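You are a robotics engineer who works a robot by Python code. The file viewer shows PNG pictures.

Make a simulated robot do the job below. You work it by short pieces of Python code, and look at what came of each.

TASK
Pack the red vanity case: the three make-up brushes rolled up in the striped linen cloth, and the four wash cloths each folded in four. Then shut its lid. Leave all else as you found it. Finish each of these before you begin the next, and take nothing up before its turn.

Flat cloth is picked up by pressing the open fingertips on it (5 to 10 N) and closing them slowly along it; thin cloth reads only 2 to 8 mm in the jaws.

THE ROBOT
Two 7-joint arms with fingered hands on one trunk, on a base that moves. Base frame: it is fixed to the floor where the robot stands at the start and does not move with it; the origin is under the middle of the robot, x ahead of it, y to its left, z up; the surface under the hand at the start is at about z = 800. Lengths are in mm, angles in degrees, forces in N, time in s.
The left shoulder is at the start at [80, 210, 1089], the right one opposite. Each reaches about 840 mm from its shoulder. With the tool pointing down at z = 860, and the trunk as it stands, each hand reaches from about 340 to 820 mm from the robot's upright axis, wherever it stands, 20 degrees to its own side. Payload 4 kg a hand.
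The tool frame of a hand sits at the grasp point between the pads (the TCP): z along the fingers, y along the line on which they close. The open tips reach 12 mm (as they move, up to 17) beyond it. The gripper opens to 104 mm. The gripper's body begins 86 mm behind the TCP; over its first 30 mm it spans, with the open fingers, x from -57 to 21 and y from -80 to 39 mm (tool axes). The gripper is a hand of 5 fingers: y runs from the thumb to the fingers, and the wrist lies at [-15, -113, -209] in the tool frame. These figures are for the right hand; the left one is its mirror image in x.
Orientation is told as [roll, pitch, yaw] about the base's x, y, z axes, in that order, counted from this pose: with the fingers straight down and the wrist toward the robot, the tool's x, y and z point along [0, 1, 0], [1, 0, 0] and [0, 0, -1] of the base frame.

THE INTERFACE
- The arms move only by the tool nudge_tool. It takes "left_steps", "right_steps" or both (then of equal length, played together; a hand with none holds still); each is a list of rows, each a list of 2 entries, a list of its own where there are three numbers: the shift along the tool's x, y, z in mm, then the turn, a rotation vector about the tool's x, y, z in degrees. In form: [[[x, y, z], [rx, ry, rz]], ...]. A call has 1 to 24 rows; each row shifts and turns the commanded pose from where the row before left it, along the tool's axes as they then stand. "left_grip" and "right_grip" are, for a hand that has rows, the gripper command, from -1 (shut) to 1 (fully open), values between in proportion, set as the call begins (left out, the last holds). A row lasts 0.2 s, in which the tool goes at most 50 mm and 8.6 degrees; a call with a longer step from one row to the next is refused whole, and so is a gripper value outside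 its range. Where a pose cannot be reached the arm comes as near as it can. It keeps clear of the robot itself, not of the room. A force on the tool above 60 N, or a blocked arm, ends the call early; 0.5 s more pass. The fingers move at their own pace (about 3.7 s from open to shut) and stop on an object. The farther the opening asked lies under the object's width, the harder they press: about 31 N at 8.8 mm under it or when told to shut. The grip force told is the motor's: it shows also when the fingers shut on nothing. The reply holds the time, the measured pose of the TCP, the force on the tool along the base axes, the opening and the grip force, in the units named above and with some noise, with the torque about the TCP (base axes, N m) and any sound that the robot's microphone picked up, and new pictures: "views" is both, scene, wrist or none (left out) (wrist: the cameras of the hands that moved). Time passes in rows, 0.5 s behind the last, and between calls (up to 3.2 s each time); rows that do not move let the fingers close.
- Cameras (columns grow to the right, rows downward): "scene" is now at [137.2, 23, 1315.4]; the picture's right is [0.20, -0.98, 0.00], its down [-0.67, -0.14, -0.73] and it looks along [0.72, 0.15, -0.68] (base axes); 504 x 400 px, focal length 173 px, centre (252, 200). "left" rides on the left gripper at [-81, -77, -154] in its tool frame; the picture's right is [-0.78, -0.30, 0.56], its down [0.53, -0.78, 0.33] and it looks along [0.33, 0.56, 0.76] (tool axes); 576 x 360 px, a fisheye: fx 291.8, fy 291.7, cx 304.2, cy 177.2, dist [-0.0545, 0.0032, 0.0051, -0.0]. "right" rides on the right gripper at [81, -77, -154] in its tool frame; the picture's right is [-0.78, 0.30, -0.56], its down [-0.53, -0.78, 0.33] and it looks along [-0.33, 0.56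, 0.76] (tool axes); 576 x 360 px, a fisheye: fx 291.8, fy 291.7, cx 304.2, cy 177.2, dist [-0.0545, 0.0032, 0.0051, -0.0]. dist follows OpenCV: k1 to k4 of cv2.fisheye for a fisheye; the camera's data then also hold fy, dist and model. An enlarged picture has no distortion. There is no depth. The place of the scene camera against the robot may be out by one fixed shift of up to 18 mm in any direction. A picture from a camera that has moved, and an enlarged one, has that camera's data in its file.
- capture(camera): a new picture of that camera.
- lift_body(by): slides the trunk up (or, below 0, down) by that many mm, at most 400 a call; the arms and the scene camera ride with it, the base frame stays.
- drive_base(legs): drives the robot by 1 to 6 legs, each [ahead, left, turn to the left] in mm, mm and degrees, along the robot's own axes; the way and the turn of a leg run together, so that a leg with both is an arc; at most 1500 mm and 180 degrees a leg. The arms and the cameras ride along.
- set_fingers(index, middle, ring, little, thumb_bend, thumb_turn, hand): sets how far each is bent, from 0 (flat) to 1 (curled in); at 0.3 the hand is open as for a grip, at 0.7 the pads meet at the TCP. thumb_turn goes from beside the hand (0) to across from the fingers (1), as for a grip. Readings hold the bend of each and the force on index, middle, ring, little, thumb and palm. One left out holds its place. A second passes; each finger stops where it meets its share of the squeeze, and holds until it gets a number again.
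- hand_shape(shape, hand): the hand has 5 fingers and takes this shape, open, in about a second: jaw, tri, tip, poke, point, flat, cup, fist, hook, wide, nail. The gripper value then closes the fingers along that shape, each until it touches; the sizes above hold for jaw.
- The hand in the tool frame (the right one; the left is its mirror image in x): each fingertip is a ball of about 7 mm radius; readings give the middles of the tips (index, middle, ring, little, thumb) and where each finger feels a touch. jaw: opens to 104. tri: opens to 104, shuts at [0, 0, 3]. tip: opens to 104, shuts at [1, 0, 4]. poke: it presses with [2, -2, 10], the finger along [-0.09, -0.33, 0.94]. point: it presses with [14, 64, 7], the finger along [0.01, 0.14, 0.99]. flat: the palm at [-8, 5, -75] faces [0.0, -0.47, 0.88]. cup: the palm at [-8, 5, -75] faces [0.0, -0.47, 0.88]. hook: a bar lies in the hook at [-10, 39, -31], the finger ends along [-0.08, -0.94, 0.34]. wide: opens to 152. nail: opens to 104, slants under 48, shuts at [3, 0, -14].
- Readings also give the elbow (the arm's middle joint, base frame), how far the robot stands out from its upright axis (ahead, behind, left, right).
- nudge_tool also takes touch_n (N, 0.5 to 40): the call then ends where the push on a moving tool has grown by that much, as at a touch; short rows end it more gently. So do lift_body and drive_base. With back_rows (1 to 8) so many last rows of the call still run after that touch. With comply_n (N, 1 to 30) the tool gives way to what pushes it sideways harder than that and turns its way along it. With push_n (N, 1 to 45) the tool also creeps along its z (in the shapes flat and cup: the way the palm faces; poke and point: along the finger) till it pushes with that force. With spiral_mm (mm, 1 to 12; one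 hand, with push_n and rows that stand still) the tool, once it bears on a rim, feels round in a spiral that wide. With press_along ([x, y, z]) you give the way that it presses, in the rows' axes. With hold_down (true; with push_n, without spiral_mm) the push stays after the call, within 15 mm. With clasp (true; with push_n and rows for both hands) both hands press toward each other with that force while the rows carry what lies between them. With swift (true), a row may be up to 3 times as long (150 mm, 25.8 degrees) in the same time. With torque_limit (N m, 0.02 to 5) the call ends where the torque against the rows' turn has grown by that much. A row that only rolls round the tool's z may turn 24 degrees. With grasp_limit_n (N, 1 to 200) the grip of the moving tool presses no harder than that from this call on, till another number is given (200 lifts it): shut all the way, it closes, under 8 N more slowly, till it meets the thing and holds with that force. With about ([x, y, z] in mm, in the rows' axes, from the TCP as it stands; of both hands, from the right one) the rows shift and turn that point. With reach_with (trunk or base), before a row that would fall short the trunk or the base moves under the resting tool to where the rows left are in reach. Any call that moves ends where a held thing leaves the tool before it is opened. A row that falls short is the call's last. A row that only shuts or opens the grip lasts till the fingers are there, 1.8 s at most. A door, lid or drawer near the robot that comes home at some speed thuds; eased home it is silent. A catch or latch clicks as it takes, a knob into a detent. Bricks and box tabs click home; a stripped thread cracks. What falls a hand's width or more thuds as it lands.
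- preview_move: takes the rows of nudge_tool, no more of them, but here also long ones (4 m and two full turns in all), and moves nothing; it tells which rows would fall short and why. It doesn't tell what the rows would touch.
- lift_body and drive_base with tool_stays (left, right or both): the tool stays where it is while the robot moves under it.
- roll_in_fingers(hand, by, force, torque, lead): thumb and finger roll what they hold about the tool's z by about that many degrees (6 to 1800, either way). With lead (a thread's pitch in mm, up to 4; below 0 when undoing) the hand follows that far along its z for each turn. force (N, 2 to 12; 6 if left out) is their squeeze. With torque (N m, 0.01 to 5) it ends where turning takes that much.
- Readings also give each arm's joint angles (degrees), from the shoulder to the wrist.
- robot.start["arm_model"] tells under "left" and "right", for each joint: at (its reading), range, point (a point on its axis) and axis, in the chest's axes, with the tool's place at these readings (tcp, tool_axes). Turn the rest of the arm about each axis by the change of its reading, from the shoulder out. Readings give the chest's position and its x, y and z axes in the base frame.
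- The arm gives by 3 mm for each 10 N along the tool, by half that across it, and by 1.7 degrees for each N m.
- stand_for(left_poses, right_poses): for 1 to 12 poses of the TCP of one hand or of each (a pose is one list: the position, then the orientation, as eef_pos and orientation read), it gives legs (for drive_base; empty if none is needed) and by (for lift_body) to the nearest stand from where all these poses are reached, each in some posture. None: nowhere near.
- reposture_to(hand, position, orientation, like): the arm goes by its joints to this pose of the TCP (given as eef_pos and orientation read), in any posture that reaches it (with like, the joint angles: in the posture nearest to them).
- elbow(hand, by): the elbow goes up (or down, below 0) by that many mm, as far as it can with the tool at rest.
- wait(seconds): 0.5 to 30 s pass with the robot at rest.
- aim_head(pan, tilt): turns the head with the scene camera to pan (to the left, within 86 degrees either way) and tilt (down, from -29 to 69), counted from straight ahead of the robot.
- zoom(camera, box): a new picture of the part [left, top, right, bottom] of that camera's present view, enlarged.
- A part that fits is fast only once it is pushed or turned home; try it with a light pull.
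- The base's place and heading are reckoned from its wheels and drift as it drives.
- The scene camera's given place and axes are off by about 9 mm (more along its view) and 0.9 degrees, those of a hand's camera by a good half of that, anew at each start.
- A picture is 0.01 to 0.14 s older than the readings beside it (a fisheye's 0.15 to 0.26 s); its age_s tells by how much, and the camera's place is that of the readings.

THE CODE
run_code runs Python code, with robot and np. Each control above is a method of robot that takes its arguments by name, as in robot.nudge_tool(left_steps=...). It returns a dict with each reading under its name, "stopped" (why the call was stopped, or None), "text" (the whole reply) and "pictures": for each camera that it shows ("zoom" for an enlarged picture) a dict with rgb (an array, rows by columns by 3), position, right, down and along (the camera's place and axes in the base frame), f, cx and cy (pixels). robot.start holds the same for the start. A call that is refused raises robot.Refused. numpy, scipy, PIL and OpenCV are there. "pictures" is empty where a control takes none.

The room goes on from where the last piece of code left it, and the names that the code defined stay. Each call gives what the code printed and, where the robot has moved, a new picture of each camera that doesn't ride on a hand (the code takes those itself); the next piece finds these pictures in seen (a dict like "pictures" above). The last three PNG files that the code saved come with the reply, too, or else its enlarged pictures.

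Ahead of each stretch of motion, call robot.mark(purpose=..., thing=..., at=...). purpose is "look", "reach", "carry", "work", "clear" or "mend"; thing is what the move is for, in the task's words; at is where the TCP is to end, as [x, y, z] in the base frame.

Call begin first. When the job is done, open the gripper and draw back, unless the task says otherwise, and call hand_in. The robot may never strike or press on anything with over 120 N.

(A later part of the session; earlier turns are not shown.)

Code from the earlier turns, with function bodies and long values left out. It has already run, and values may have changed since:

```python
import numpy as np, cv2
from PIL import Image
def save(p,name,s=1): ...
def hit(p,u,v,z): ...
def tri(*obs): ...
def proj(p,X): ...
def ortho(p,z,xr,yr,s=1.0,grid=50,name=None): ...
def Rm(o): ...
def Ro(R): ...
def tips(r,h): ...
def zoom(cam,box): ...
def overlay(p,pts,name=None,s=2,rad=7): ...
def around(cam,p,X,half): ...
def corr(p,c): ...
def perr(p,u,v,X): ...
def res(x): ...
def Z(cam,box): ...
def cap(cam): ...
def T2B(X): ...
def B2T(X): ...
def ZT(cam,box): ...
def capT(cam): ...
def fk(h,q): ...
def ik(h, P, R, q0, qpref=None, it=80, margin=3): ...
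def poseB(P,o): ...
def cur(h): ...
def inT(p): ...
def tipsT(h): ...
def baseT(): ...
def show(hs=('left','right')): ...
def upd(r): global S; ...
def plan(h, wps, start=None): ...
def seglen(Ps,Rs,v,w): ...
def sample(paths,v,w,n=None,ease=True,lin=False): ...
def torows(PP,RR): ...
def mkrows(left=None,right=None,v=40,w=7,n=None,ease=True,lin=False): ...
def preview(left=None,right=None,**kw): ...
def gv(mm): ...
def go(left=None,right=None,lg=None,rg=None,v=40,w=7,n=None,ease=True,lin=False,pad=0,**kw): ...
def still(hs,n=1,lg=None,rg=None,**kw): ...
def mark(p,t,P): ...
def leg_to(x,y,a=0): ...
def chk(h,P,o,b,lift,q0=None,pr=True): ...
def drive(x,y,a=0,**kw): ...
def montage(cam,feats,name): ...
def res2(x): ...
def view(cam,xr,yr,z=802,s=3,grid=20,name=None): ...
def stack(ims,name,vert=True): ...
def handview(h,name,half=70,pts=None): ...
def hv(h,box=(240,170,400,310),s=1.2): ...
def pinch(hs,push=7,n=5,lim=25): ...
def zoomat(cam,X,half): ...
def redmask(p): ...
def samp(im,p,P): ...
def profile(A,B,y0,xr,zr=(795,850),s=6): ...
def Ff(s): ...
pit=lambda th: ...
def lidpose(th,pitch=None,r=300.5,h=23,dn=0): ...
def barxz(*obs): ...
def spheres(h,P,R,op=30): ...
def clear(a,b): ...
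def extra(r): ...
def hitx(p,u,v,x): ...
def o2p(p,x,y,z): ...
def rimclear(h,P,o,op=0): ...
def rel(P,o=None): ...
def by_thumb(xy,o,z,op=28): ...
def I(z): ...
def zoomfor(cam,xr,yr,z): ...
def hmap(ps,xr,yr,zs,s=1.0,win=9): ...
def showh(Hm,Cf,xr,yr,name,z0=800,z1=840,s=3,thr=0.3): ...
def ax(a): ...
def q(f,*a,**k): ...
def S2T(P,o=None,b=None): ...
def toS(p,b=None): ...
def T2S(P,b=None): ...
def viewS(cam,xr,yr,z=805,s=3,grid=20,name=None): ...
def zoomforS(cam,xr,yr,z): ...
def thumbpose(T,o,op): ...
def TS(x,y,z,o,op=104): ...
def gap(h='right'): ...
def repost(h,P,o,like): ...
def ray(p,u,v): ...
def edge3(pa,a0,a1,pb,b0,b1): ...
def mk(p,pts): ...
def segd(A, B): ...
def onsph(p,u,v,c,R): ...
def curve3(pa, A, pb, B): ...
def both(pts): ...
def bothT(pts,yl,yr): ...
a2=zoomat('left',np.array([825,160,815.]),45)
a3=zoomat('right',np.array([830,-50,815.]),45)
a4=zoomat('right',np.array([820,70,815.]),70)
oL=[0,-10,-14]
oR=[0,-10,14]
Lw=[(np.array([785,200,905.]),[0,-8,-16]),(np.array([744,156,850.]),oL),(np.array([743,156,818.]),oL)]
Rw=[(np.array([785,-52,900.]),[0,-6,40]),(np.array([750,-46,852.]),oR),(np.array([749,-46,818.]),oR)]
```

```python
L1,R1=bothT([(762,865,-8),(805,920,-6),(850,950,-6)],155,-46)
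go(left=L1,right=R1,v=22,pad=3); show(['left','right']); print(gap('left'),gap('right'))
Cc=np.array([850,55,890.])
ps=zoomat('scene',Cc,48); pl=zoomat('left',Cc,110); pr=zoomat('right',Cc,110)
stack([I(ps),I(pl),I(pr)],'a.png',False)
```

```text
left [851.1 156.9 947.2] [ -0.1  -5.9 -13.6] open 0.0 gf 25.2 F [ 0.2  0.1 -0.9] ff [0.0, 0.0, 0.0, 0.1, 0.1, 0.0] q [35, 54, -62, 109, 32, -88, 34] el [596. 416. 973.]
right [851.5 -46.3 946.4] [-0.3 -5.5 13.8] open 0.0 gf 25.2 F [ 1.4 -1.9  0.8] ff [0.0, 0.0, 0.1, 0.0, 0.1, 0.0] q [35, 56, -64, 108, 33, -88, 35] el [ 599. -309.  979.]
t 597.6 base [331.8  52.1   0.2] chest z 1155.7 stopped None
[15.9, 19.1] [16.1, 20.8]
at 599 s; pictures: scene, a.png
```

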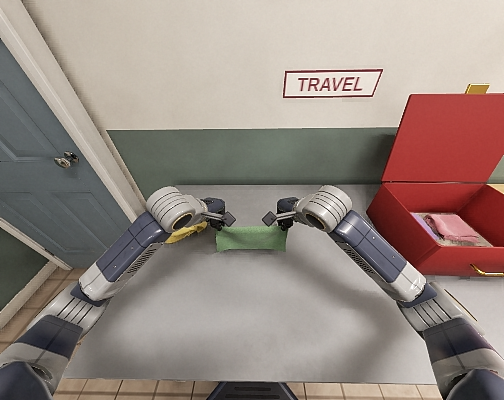

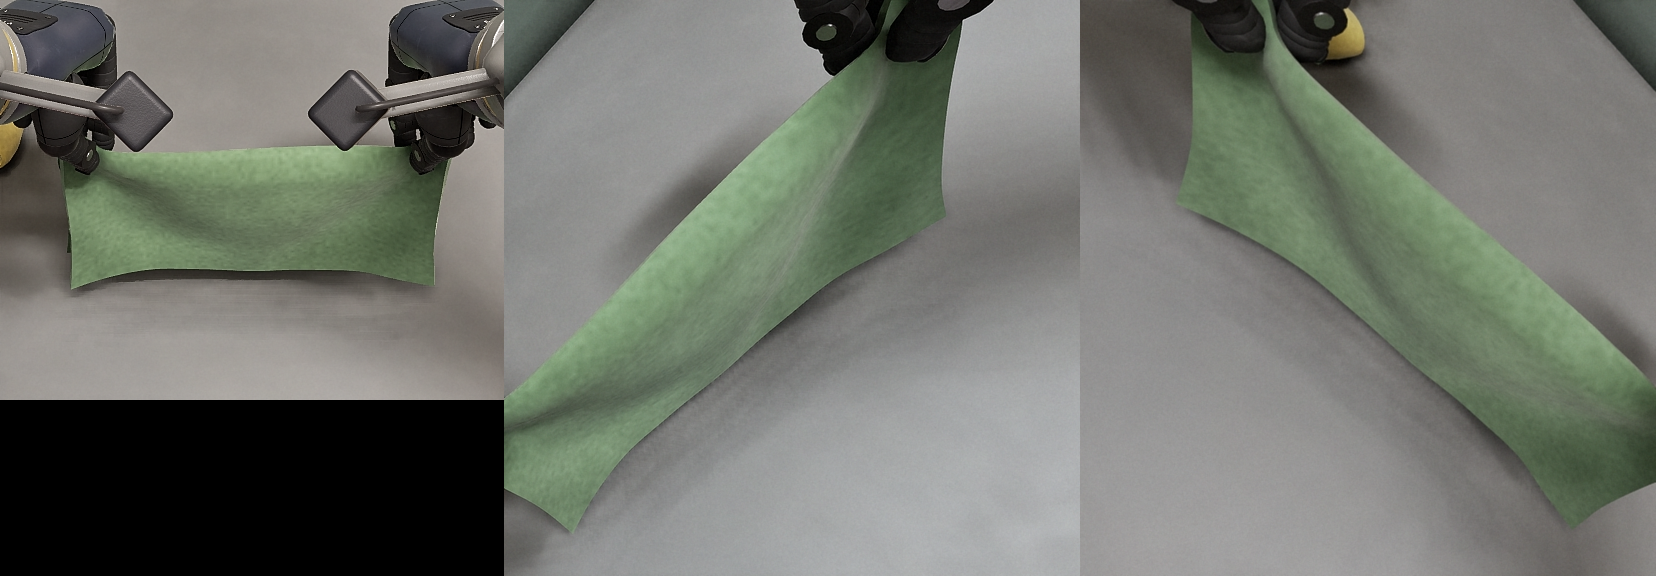

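```python
L1,R1=bothT([(846,928,-6),(815,916,-6),(778,893,-5),(745,860,-3),(724,824,0)],155,-46)
print(q(preview,L1,R1).split('\n')[0])
go(left=L1,right=R1,v=15); show(['left','right']); print(gap('left'),gap('right'))
view('scene',(690,910),(-110,230),812,3,20,'a.png')
stack([I(capT('left')).resize((864,540)),I(capT('right')).resize((864,540))],'b.png',False)
```

```text
every row is in reach
left [723.4 155.8 823.9] [  0.1   0.  -14. ] open 0.0 gf 25.0 F [ 2.2 -2.2  1.9] ff [0.0, 0.0, 0.0, 0.1, 0.0, 0.0] q [66, 29, -101, 123, 10, -83, 33] el [453. 410. 897.]
right [722.9 -46.1 823.8] [ 0.2  0.1 13.9] open 0.0 gf 24.8 F [ 0.8 -0.9  1.3] ff [0.0, 0.0, 0.1, 0.1, 0.1, 0.0] q [66, 32, -102, 124, 12, -82, 36] el [ 460. -309.  905.]
t 602.6 base [331.8  52.1   0.2] chest z 1157.2 stopped None
[16.8, 19.9] [16.6, 21.0]
at 603 s; pictures: scene, a.png, b.png
```

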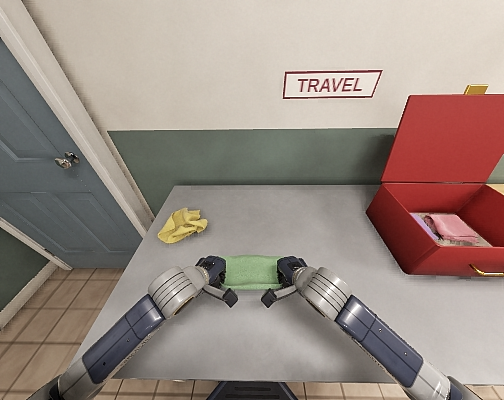

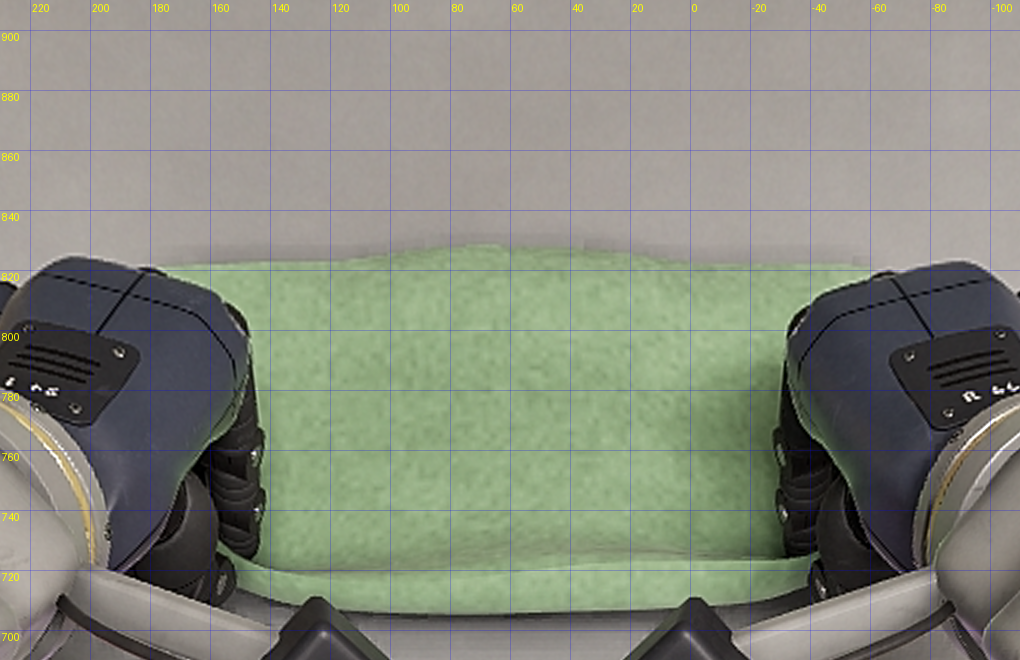

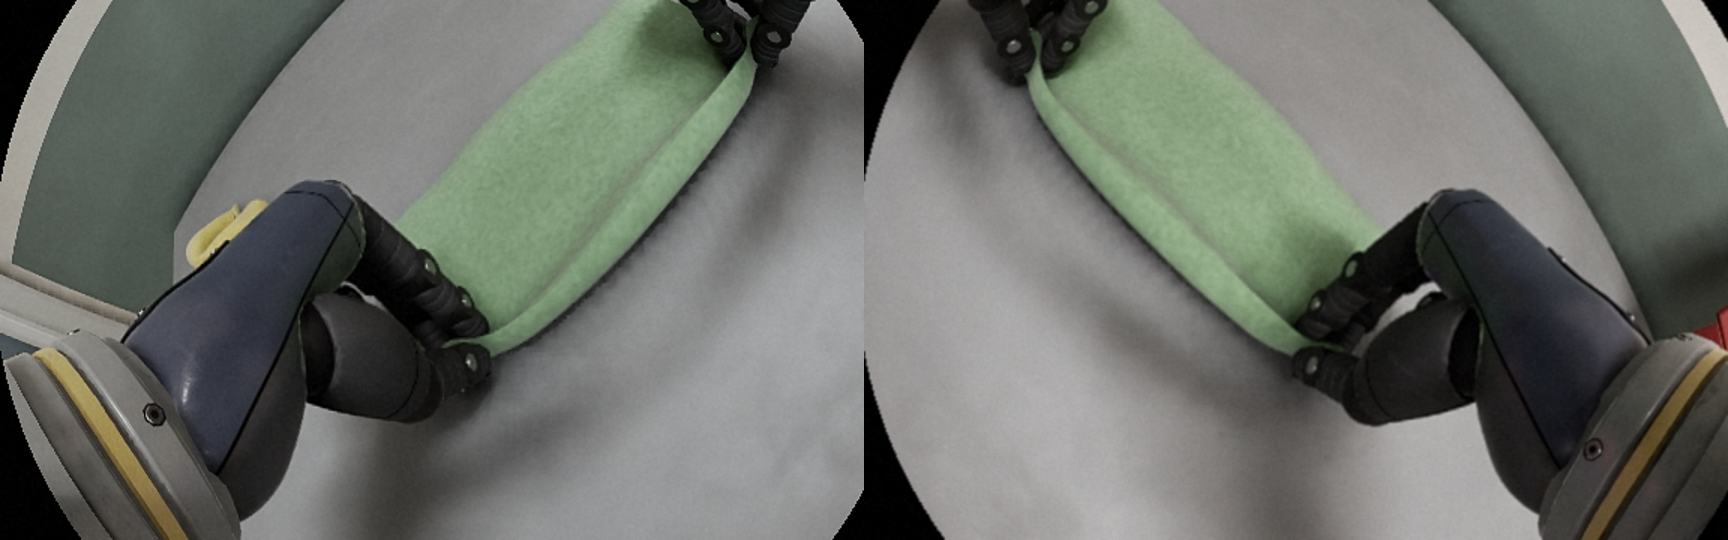

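```python
mark('clear','green wash cloth',[800,-50,935])
L3,R3=bothT([(717,826,0)],155,-46)
go(left=L3,right=R3,lg=30,rg=30,n=4,ease=False,pad=2)
Lw=[(np.array([716,157,865.]),[0,-2,-14]),(np.array([770,220,930.]),[0,-5,-14]),(np.array([860,290,985.]),[0,-8,-14])]
Rw=[(np.array([716,-48,865.]),[0,-2,14]),(np.array([760,-55,912.]),[0,-2,42]),(np.array([810,-45,940.]),[0,-1.5,78])]
go(left=Lw,right=Rw,rg=46,v=30,w=7); show(['left','right'])
view('scene',(670,890),(-110,230),812,3.3,20,'a.png')
a2=zoomat('left',np.array([800,160,812.]),50); a3=zoomat('right',np.array([800,-55,812.]),55)
stack([I(a2),I(a3)],'b.png',False)
```

```text
left [860.1 290.  984.9] [ -0.2  -7.8 -14.3] open 31.1 gf 0.1 F [-0.2 -1.5 -0.3] ff [0.0, 0.0, 0.0, 0.1, 0.0, 0.1] q [54, 56, -54, 107, 48, -86, 13] el [541. 473. 981.]
right [810.3 -43.9 940. ] [ 0.2 -1.5 78.3] open 45.1 gf 0.0 F [ 2.  -2.3 -0.3] ff [0.1, 0.0, 0.1, 0.0, 0.0, 0.0] q [41, 62, -62, 92, 85, -85, -36] el [ 598. -338. 1010.]
t 607.2 base [331.8  52.1   0.2] chest z 1156.6 stopped None
at 607 s; pictures: scene, a.png, b.png
```

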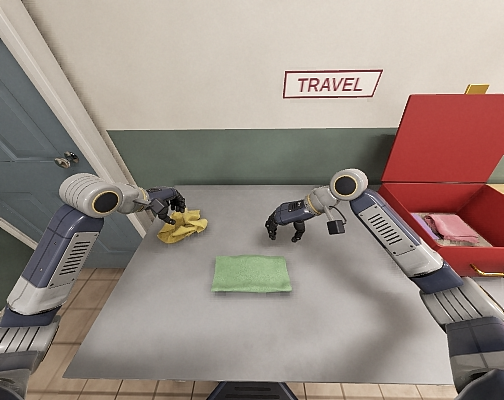

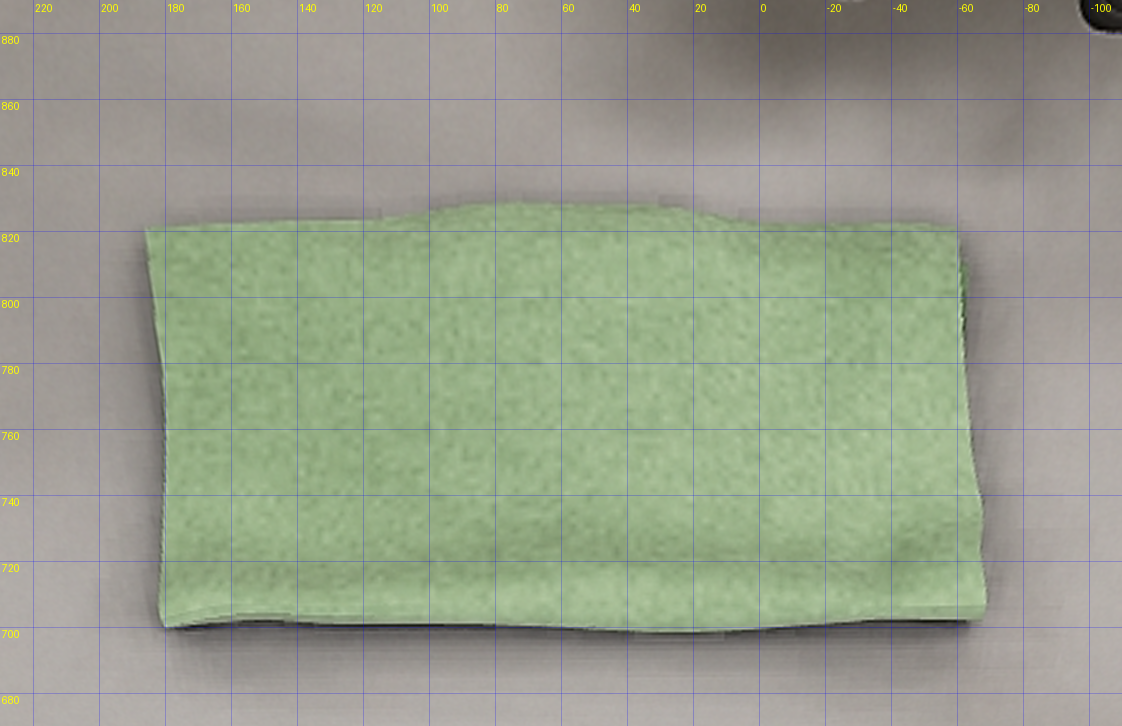

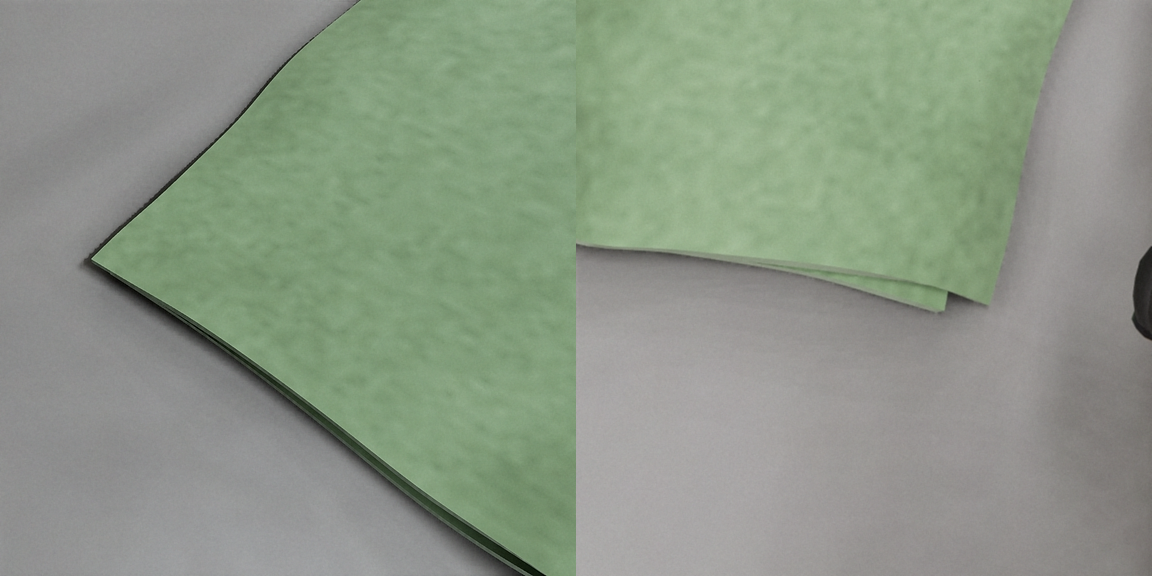

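```python
o90=[0,-1.5,90]
Rw=[(np.array([772,38,880.]),o90),(np.array([760,55,845.]),o90),(np.array([760,55,822.]),o90)]
mark('reach','green wash cloth',Rw[-1][0])
go(right=Rw,v=24,w=7); show(['right'])
pinch(['right']); print(gap('right'))
Cc=np.array([760,55,815.])
stack([I(zoomat('scene',Cc,45)),I(zoomat('right',Cc,110)),I(zoomat('left',Cc,70))],'a.png',False)
```

```text
right [760.4  54.9 820.7] [ 0.2 -1.2 89.8] open 45.3 gf 0.0 F [ 1.7 -3.4  0. ] ff [0.0, 0.1, 0.0, 0.1, 0.0, 0.0] q [33, 50, -76, 90, 74, -72, -43] el [ 592. -291.  959.]
t 609.4 base [331.8  52.1   0.2] chest z 1156.4 stopped None
right [760.2  54.8 818.5] [ 0.1 -1.2 89.8] open 0.0 gf 25.3 F [ 0.8 -2.5  7. ] ff [0.1, 0.0, 0.0, 0.1, 0.0, 0.1] q [33, 49, -76, 90, 74, -72, -43] el [ 591. -290.  958.]
t 613.4 base [331.8  52.    0.2] chest z 1156.4 stopped None
[18.5, 20.0]
at 613 s; pictures: scene, a.png
```

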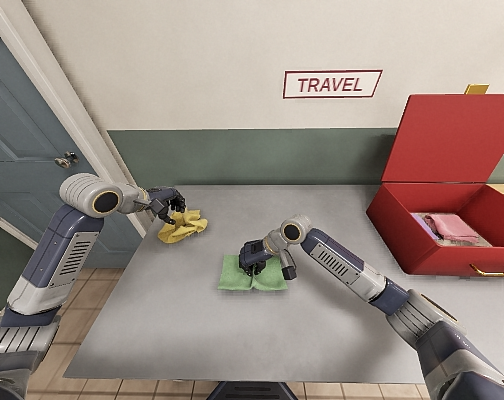

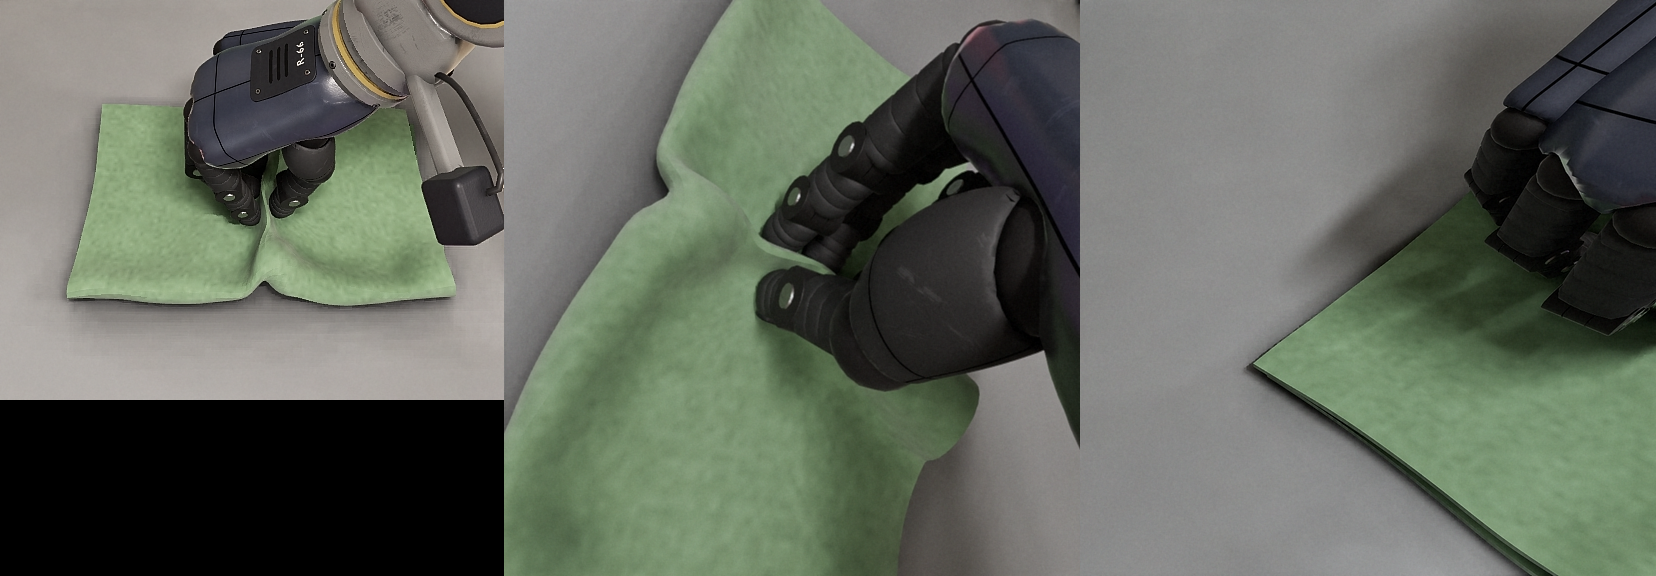

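```python
carry=[(np.array([761,53,900.]),o90),(np.array([780,-10,1010.]),[0,-3,72]),(np.array([815,-150,1095.]),[0,-5,35]),(np.array([835,-270,1110.]),[0,-4,10])]
print(q(preview,None,carry).split('\n')[0])
mark('carry','green wash cloth',[1000,-748,856])
go(right=carry,v=32,w=7,grasp_limit_n=20); show(['right']); print(gap('right'))
drive(320,-360,0); show(['right','left']); print(gap('right'))
view('scene',(740,1100),(-880,-430),963,2.2,20,'a.png')
Cc=cur('right')[0]-[0,0,60]
stack([I(zoomat('scene',Cc,45)),I(zoomat('right',Cc,110)),I(zoomat('left',Cc,40))],'b.png',False)
```

```text
every row is in reach
right [ 835.  -270.3 1106.1] [ 0.2 -4.2 10.1] open 0.0 gf 20.3 F [-0.8 -1.2 -0.3] ff [0.0, 0.0, 0.0, 0.0, 0.0, 0.1] q [63, 80, -45, 97, 72, -95, 12] el [ 533. -421. 1093.]
t 617.8 base [331.8  52.1   0.2] chest z 1156.9 stopped None
[17.7, 21.5]
right [ 823.5 -675.2 1106.5] [ 0.2 -4.2 10.3] open 0.0 gf 19.7 F [ 3.5 -1.6 -0.4] ff [0.0, 0.0, 0.0, 0.0, 0.0, 0.0] q [63, 80, -45, 97, 72, -95, 12] el [ 522. -826. 1093.]
left [ 847.1 -115.7  984.8] [ -0.1  -7.8 -14.1] open 31.1 gf 0.1 F [ 1.8 -2.7  0.9] ff [0.0, 0.0, 0.0, 0.1, 0.0, 0.0] q [54, 56, -54, 107, 48, -86, 13] el [527.  67. 981.]
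t 620.9 base [ 317.1 -346.9    0.5] chest z 1156.9 stopped None
[17.7, 21.5]
at 623 s; pictures: scene, a.png, b.png
```

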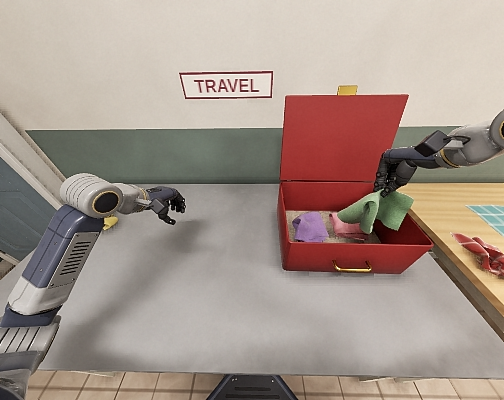

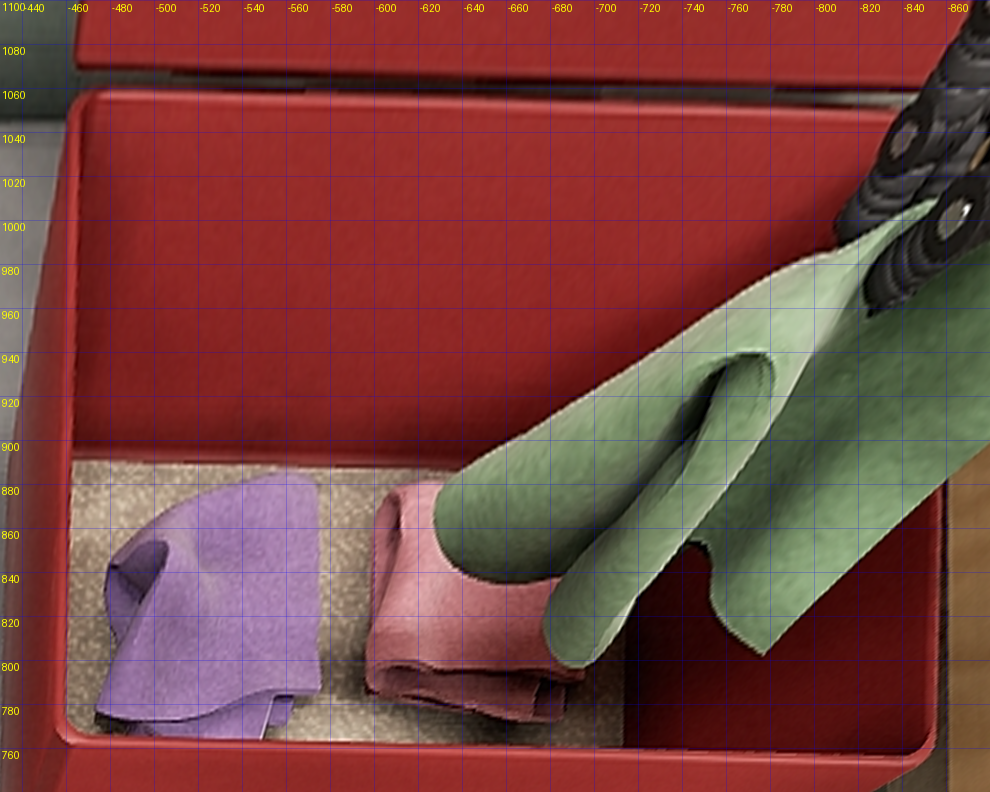

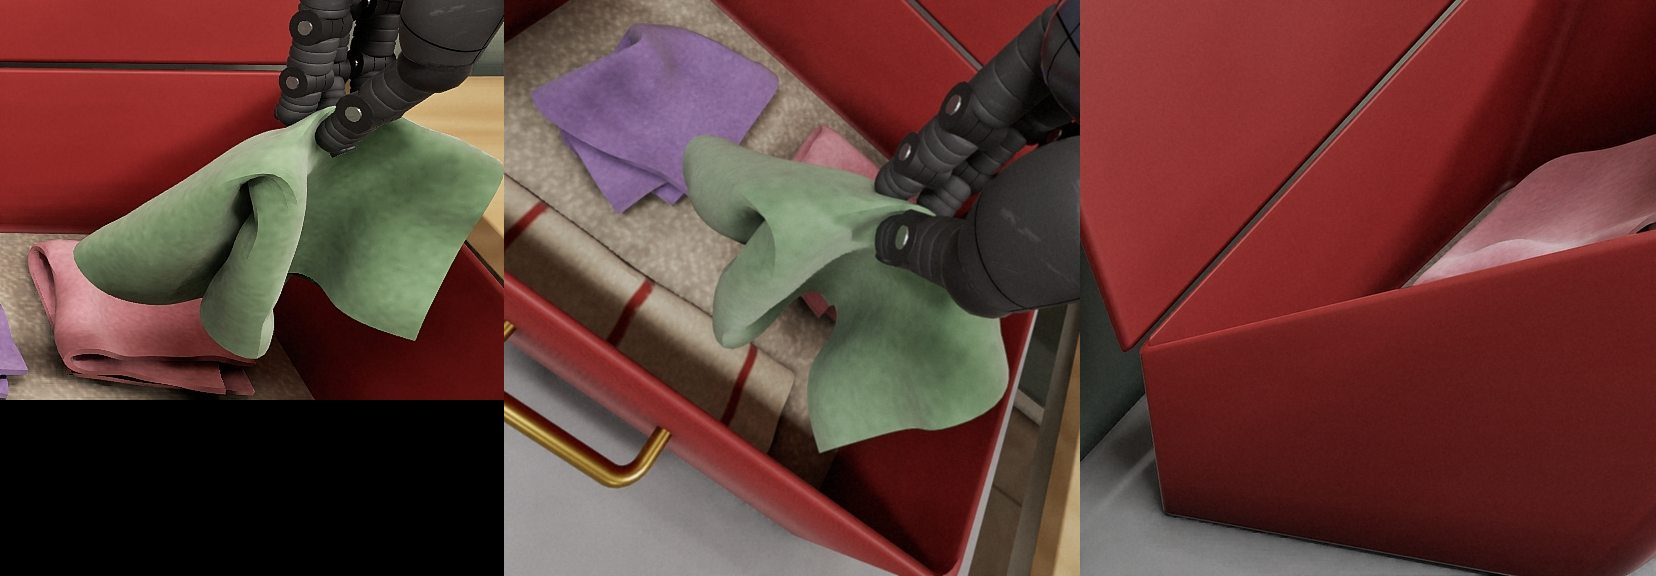

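```python
Cc=cur('right')[0]-[0,0,60]
ps=zoomat('scene',Cc,45); pr=zoomat('right',Cc,110)
print('corner',tri((ps,415,340),(pr,316,452)),'tube',tri((ps,262,357),(pr,225,347)),'lead tube',tri((ps,76,255),(pr,185,145)))
stack([I(ps),I(pr)],'b.png',False)
a=view('right',(740,1100),(-880,-430),963,2.0,20); c=view('right',(740,1100),(-880,-430),806,2.0,20); stack([a,c],'a.png',False)
```

```text
corner (array([ 761.3, -727. , 1019.7]), [0.9, 0.9]) tube (array([ 781.2, -683.3,  982.3]), [1.6, 1.6]) lead tube (array([ 840.1, -610.4,  992.9]), [0.2, 0.2])
at 623 s; pictures: b.png, a.png
```

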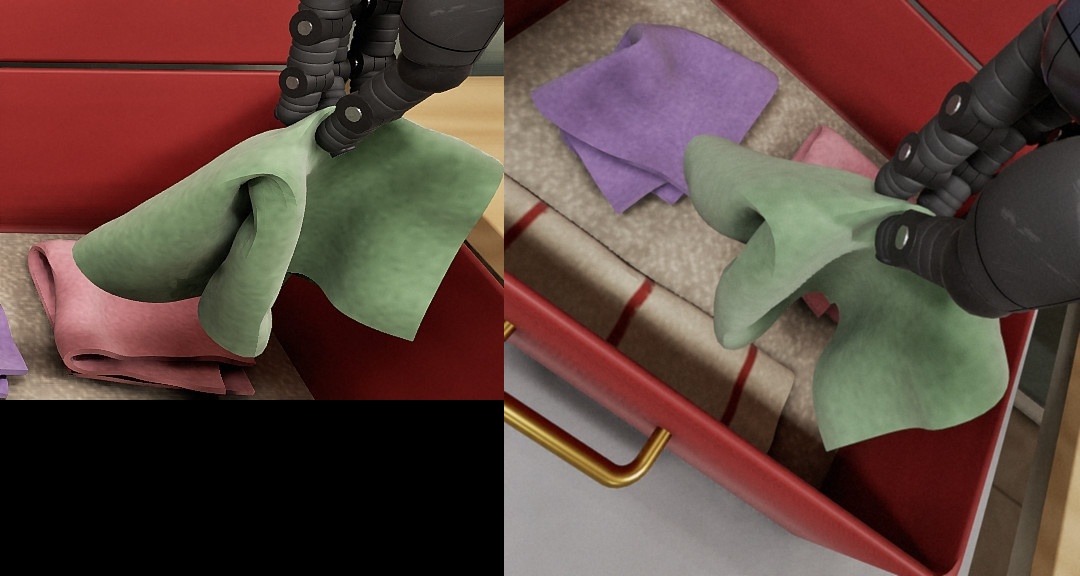

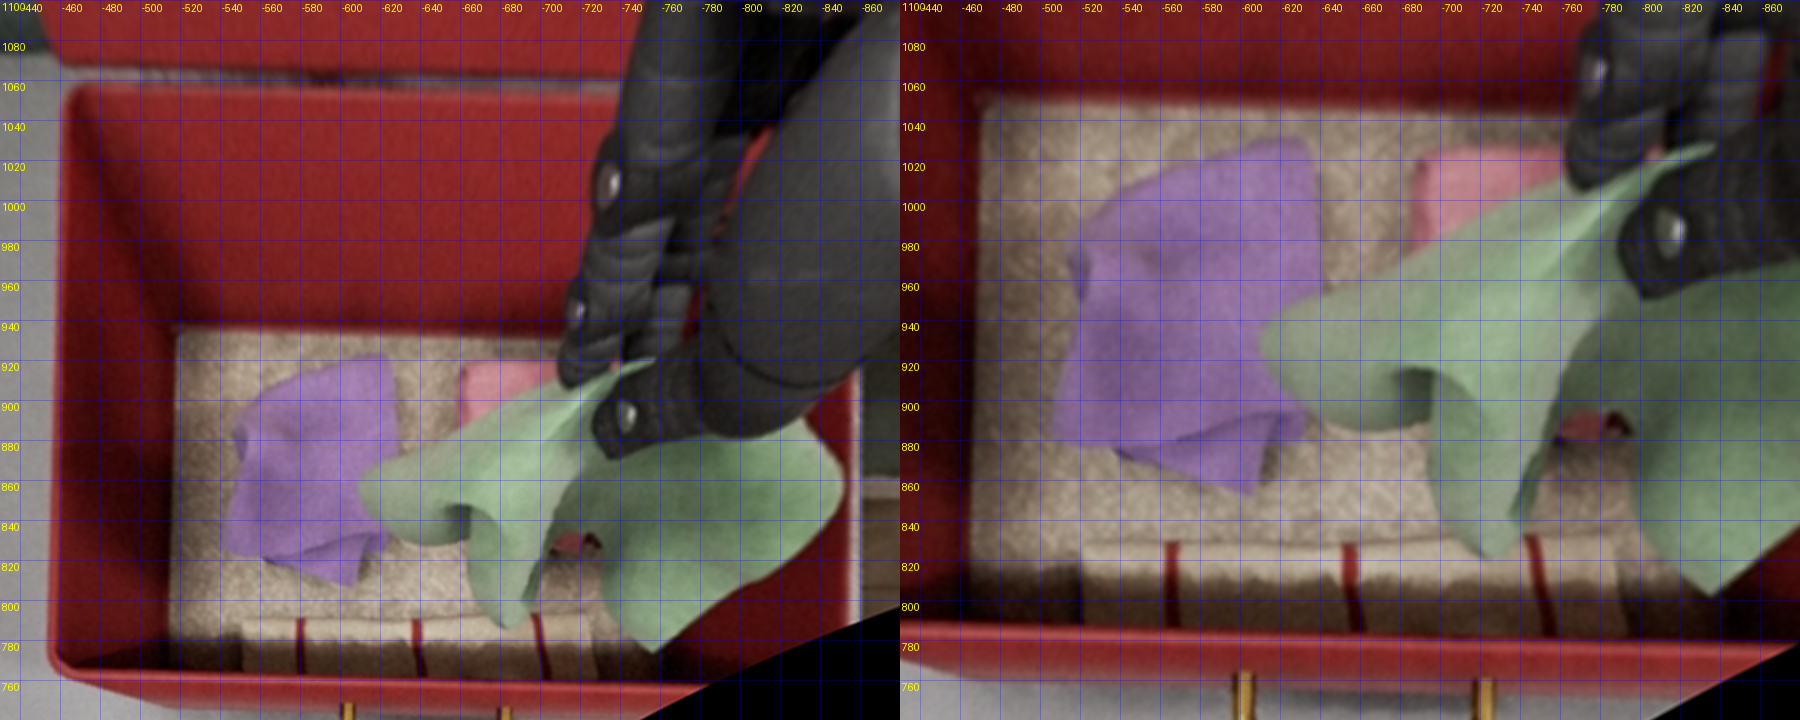

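```python
lay=[(np.array([848,-715,1050.]),[0,3,3]),(np.array([856,-724,985.]),[0,9,0]),(np.array([868,-727,960.]),[0,12,0]),(np.array([895,-732,945.]),[0,12,0]),(np.array([930,-740,930.]),[0,11,0]),(np.array([962,-746,906.]),[0,9,0]),(np.array([984,-750,880.]),[0,6,0]),(np.array([994,-752,857.]),[0,3,0])]
print(q(preview,None,lay).split('\n')[0],[rimclear('right',P,o,5)['back'] for P,o in lay])
go(right=lay,v=17,w=7); show(['right']); print(gap('right'))
Cc=np.array([945,-750,840.])
a1=zoomat('scene',Cc,36); a2=zoomat('right',Cc,130)
stack([I(a1),I(a2)],'a.png',False)
```

```text
every row is in reach [199, 161, 141, 111, 75, 43, 24, 17]
right [ 993.9 -751.5  857.6] [0.1 3.2 0.1] open 0.0 gf 19.4 F [ 0.7 -1.3  0.2] ff [0.0, 0.1, 0.1, 0.0, 0.1, 0.0] q [43, 69, -60, 45, 57, -61, -5] el [ 592. -758. 1039.]
t 627.1 base [ 317.1 -347.     0.5] chest z 1157.1 stopped None
[18.5, 20.7]
at 627 s; pictures: scene, a.png
```

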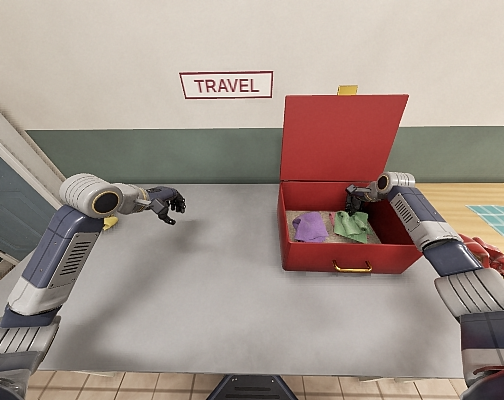

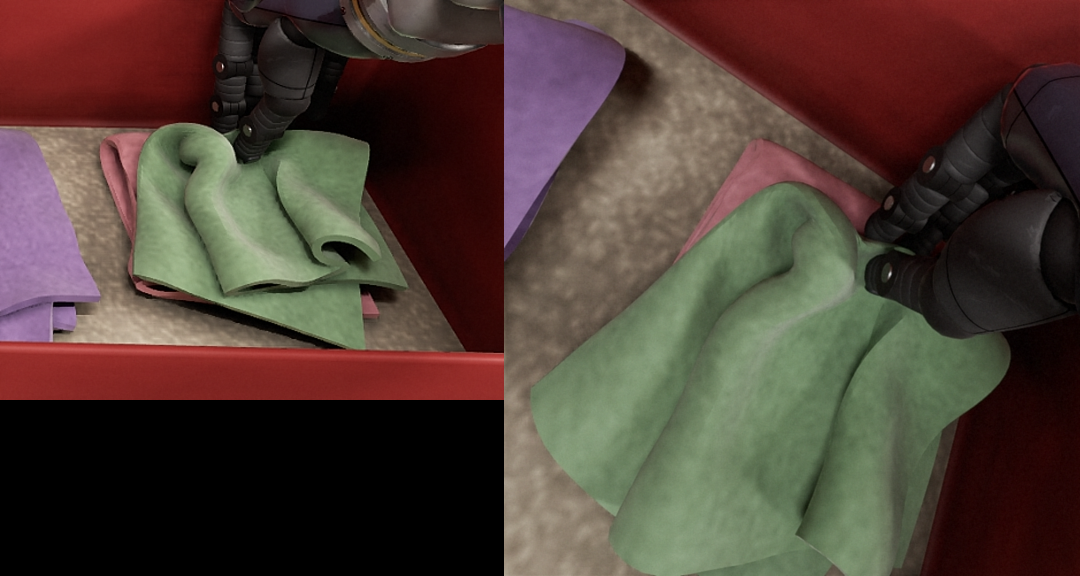

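```python
mark('clear','green wash cloth',[960,-745,960])
go(right=[(np.array([989,-752,857.]),[0,0,0])],rg=26,n=3,ease=False,pad=4); show(['right'])
go(right=[(np.array([988,-752,900.]),[0,0,0]),(np.array([965,-750,965.]),[0,-2,0])],v=24,w=7,pad=2); show(['right'])
Cc=np.array([945,-750,840.])
a1=zoomat('scene',Cc,30); a2=zoomat('right',Cc,95)
stack([I(a1).resize((756,600),Image.LANCZOS),I(a2)],'a.png',False)
view('right',(820,1060),(-860,-620),840,3.2,20,'b.png')
```

```text
right [ 988.7 -751.7  856.5] [-0.  -0.2 -0.3] open 26.0 gf 0.0 F [ 2.5 -2.9 -1.4] ff [0.0, 0.0, 0.0, 0.0, 0.1, 0.0] q [46, 66, -60, 51, 54, -58, -3] el [ 575. -765. 1025.]
t 628.9 base [ 317.1 -347.     0.5] chest z 1157.0 stopped None
right [ 965.5 -749.9  965.2] [-0.1 -2.   0.2] open 26.0 gf 0.0 F [ 1.3 -2.4 -2.5] ff [0.0, 0.0, 0.0, 0.1, 0.1, 0.1] q [52, 73, -57, 64, 57, -71, 2] el [ 565. -791. 1060.]
t 630.6 base [ 317.1 -347.     0.5] chest z 1156.6 stopped None
at 631 s; pictures: scene, a.png, b.png
```

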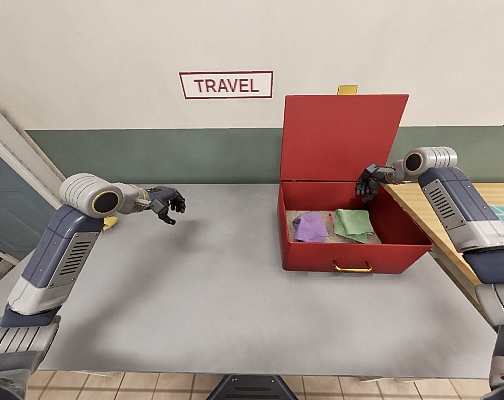

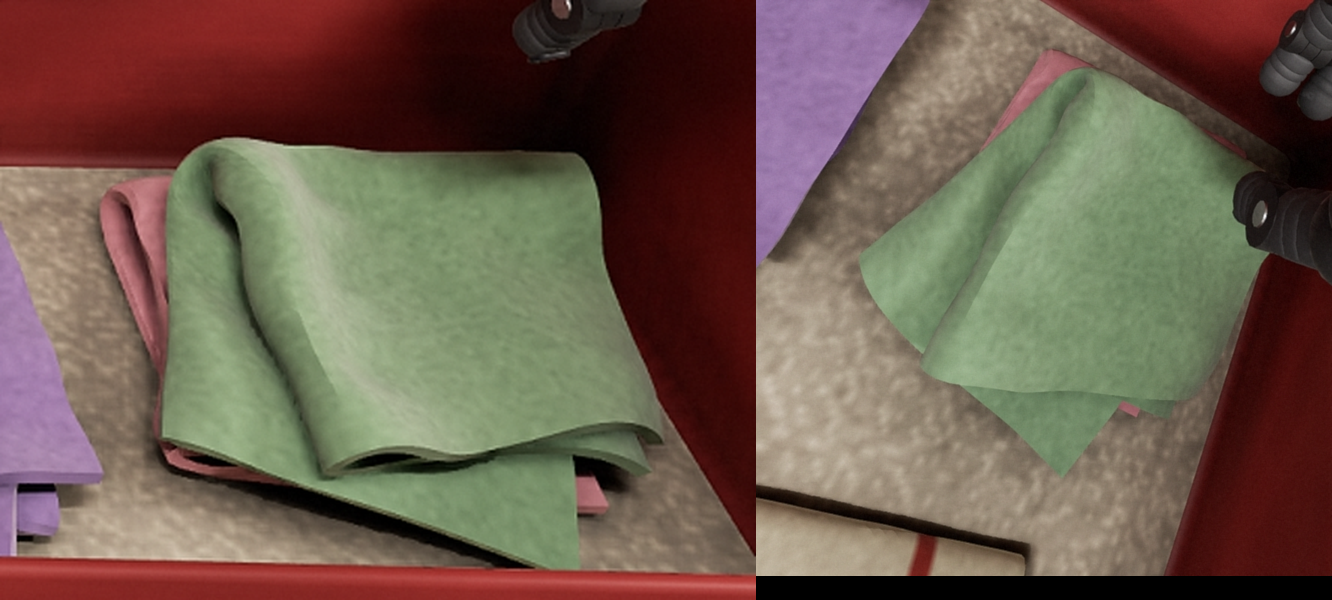

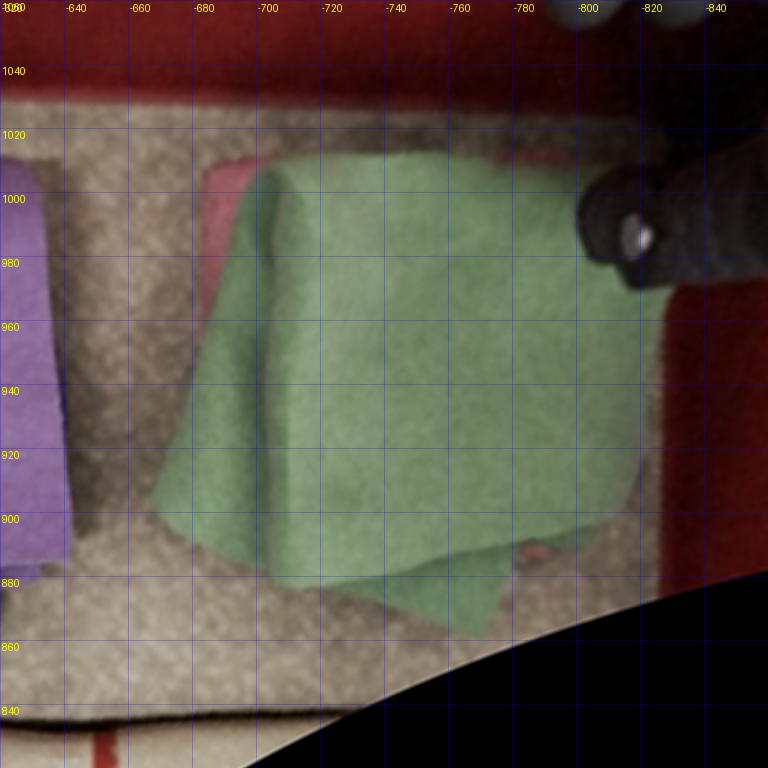

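```python
c1=np.array([880,-790,845.])
p1s=zoomat('scene',c1,16); p1r=zoomat('right',c1,45); c2=np.array([890,-695,848.]); p2s=zoomat('scene',c2,16); p2r=zoomat('right',c2,45)
stack([I(p1s),I(p1r)],'a.png',False); stack([I(p2s),I(p2r)],'b.png',False)
xr=(850,1040); yr=(-840,-650)
pp=[zoomfor(c,xr,yr,(810,880)) for c in ('scene','right')]
Hm,Cf=hmap(pp,xr,yr,np.arange(800,885,1.0),win=11)
showh(Hm,Cf,xr,yr,'c.png',805,880,4,0.25)
for x in (890,910,940,970,1000): print(x,[int(Hm[xr[1]-x,yr[1]-y]) for y in range(-665,-830,-10)])
```

```text
890 [806, 831, 832, 847, 847, 861, 852, 829, 844, 843, 843, 844, 847, 846, 884, 868, 806]
910 [830, 829, 841, 851, 849, 861, 860, 850, 848, 848, 848, 806, 849, 848, 847, 824, 802]
940 [806, 835, 836, 854, 884, 860, 863, 848, 847, 847, 847, 848, 850, 850, 849, 847, 834]
970 [805, 805, 836, 857, 857, 871, 862, 859, 835, 846, 846, 850, 852, 851, 849, 838, 844]
1000 [806, 858, 812, 815, 861, 861, 859, 856, 855, 854, 854, 856, 857, 855, 852, 812, 880]
at 631 s; pictures: a.png, b.png, c.png
```

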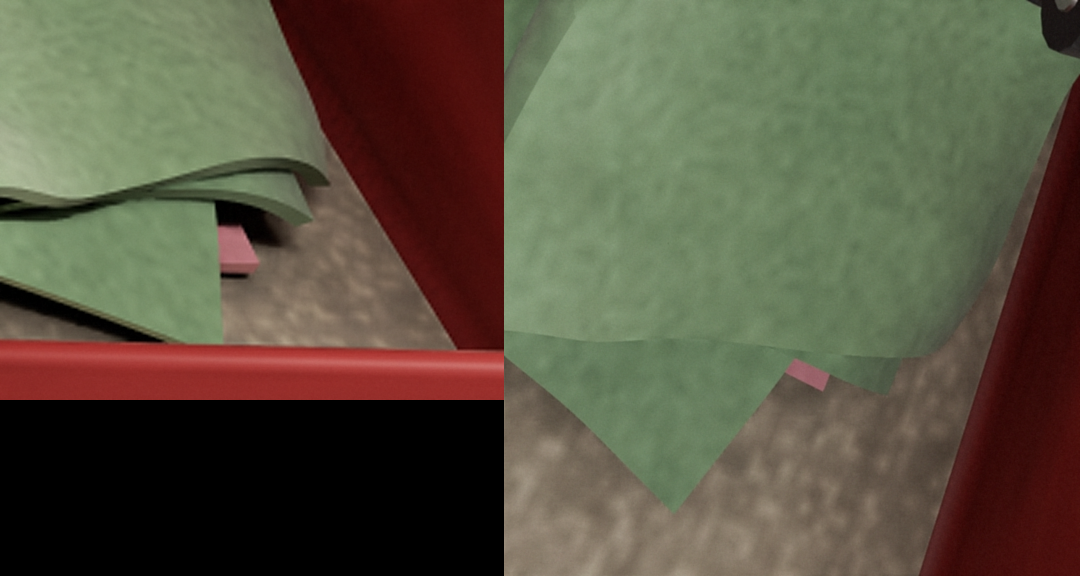

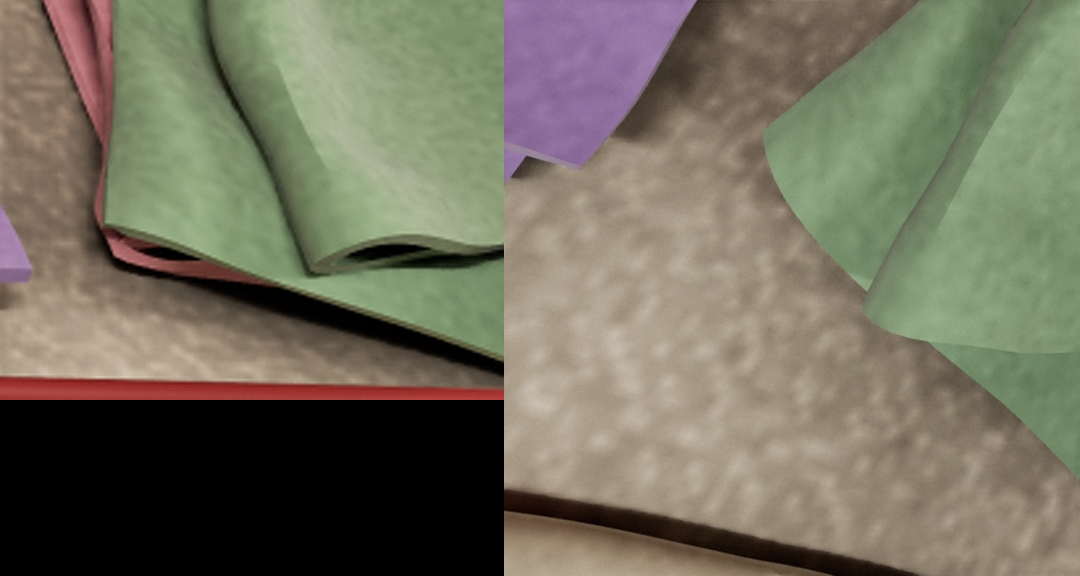

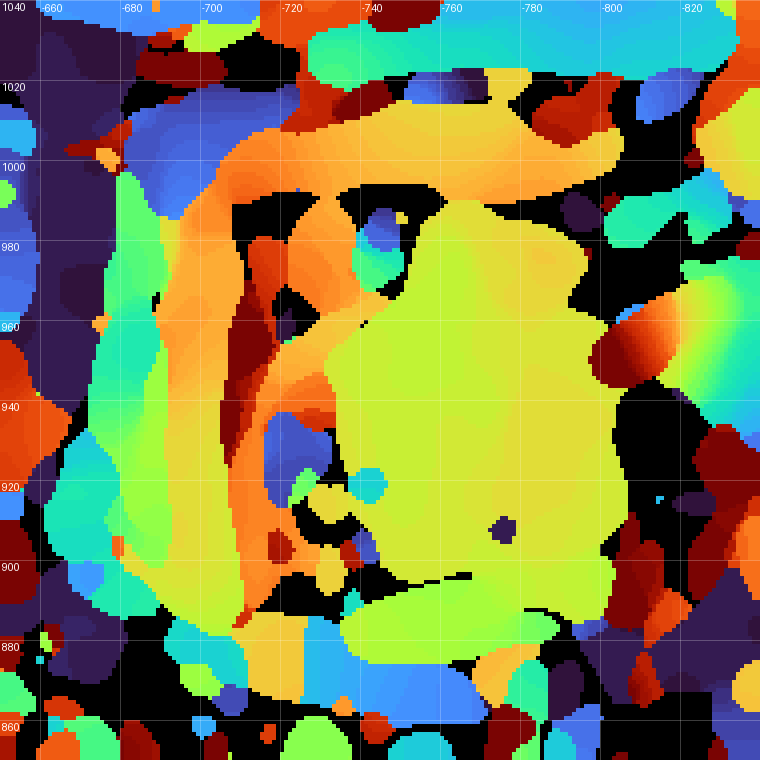

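```python
g=[tri((p1s,329,182),(p1r,424,357)),tri((p1s,311,219),(p1r,387,394)),tri((p1s,223,361),(p1r,170,511))]; print(g)
print([round(np.linalg.norm(g[i][0]-g[j][0])) for i,j in ((0,1),(0,2),(1,2))])
print(tri((p2s,105,228),(p2r,261,135)),tri((p2s,312,270),(p2r,361,312)))
```

```text
[(array([ 898. , -819. ,  830.5]), [1.2, 1.2]), (array([ 889.7, -813.6,  826.6]), [0.1, 0.1]), (array([ 858.1, -781.9,  813.4]), [0.6, 0.6])]
[11, 57, 47]
(array([ 902.6, -668.7,  825.2]), [0.5, 0.5]) (array([ 878. , -705.5,  840.5]), [0.2, 0.2])
at 631 s; pictures: none, as the robot has not moved
```

```python
og=[-10,-1.5,90]
Rw=[(np.array([925,-735,950.]),[-4,-2,45]),(np.array([892,-719,895.]),og),(np.array([890,-719,855.]),og)]
b=baseT(); qR=np.array([52,73,-57,64,57,-71,2.])
for P,o in Rw+[(np.array([908,-668,870.]),[-10,-1.5,72])]:
    qR=chk('right',P,o,b,68,qR)[0]; print('   ',rimclear('right',P,o,26))
print(q(preview,None,Rw+[(np.array([908,-668,870.]),[-10,-1.5,72])]).split('\n')[0])
```

```text
r [ 925. -735.  950.] [-4 -2 45] OK [ 50  69 -45  55  74 -85 -54] el [ 564. -777. 1038.] wr [ 837. -821. 1156.]
    {'front': 106, 'back': 73, 'left': 232, 'right': 67}
r [ 892. -719.  895.] [-10.  -2.  90.] OK [  45   69  -43   39   80 -101 -104] el [ 585. -759. 1037.] wr [ 867. -838. 1101.]
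    {'front': 41, 'back': 116, 'left': 209, 'right': 54}
r [ 890. -719.  855.] [-10.  -2.  90.] OK [  45   66  -44   38   79  -98 -108] el [ 579. -754. 1021.] wr [ 865. -838. 1061.]
    {'front': 3, 'back': 118, 'left': 209, 'right': 27}
r [ 908. -668.  870.] [-10.  -2.  72.] OK [ 47  60 -48  57  77 -85 -80] el [ 559. -752.  996.] wr [ 848. -774. 1076.]
    {'front': 16, 'back': 91, 'left': 156, 'right': 72}
every row is in reach
at 631 s; pictures: scene
```

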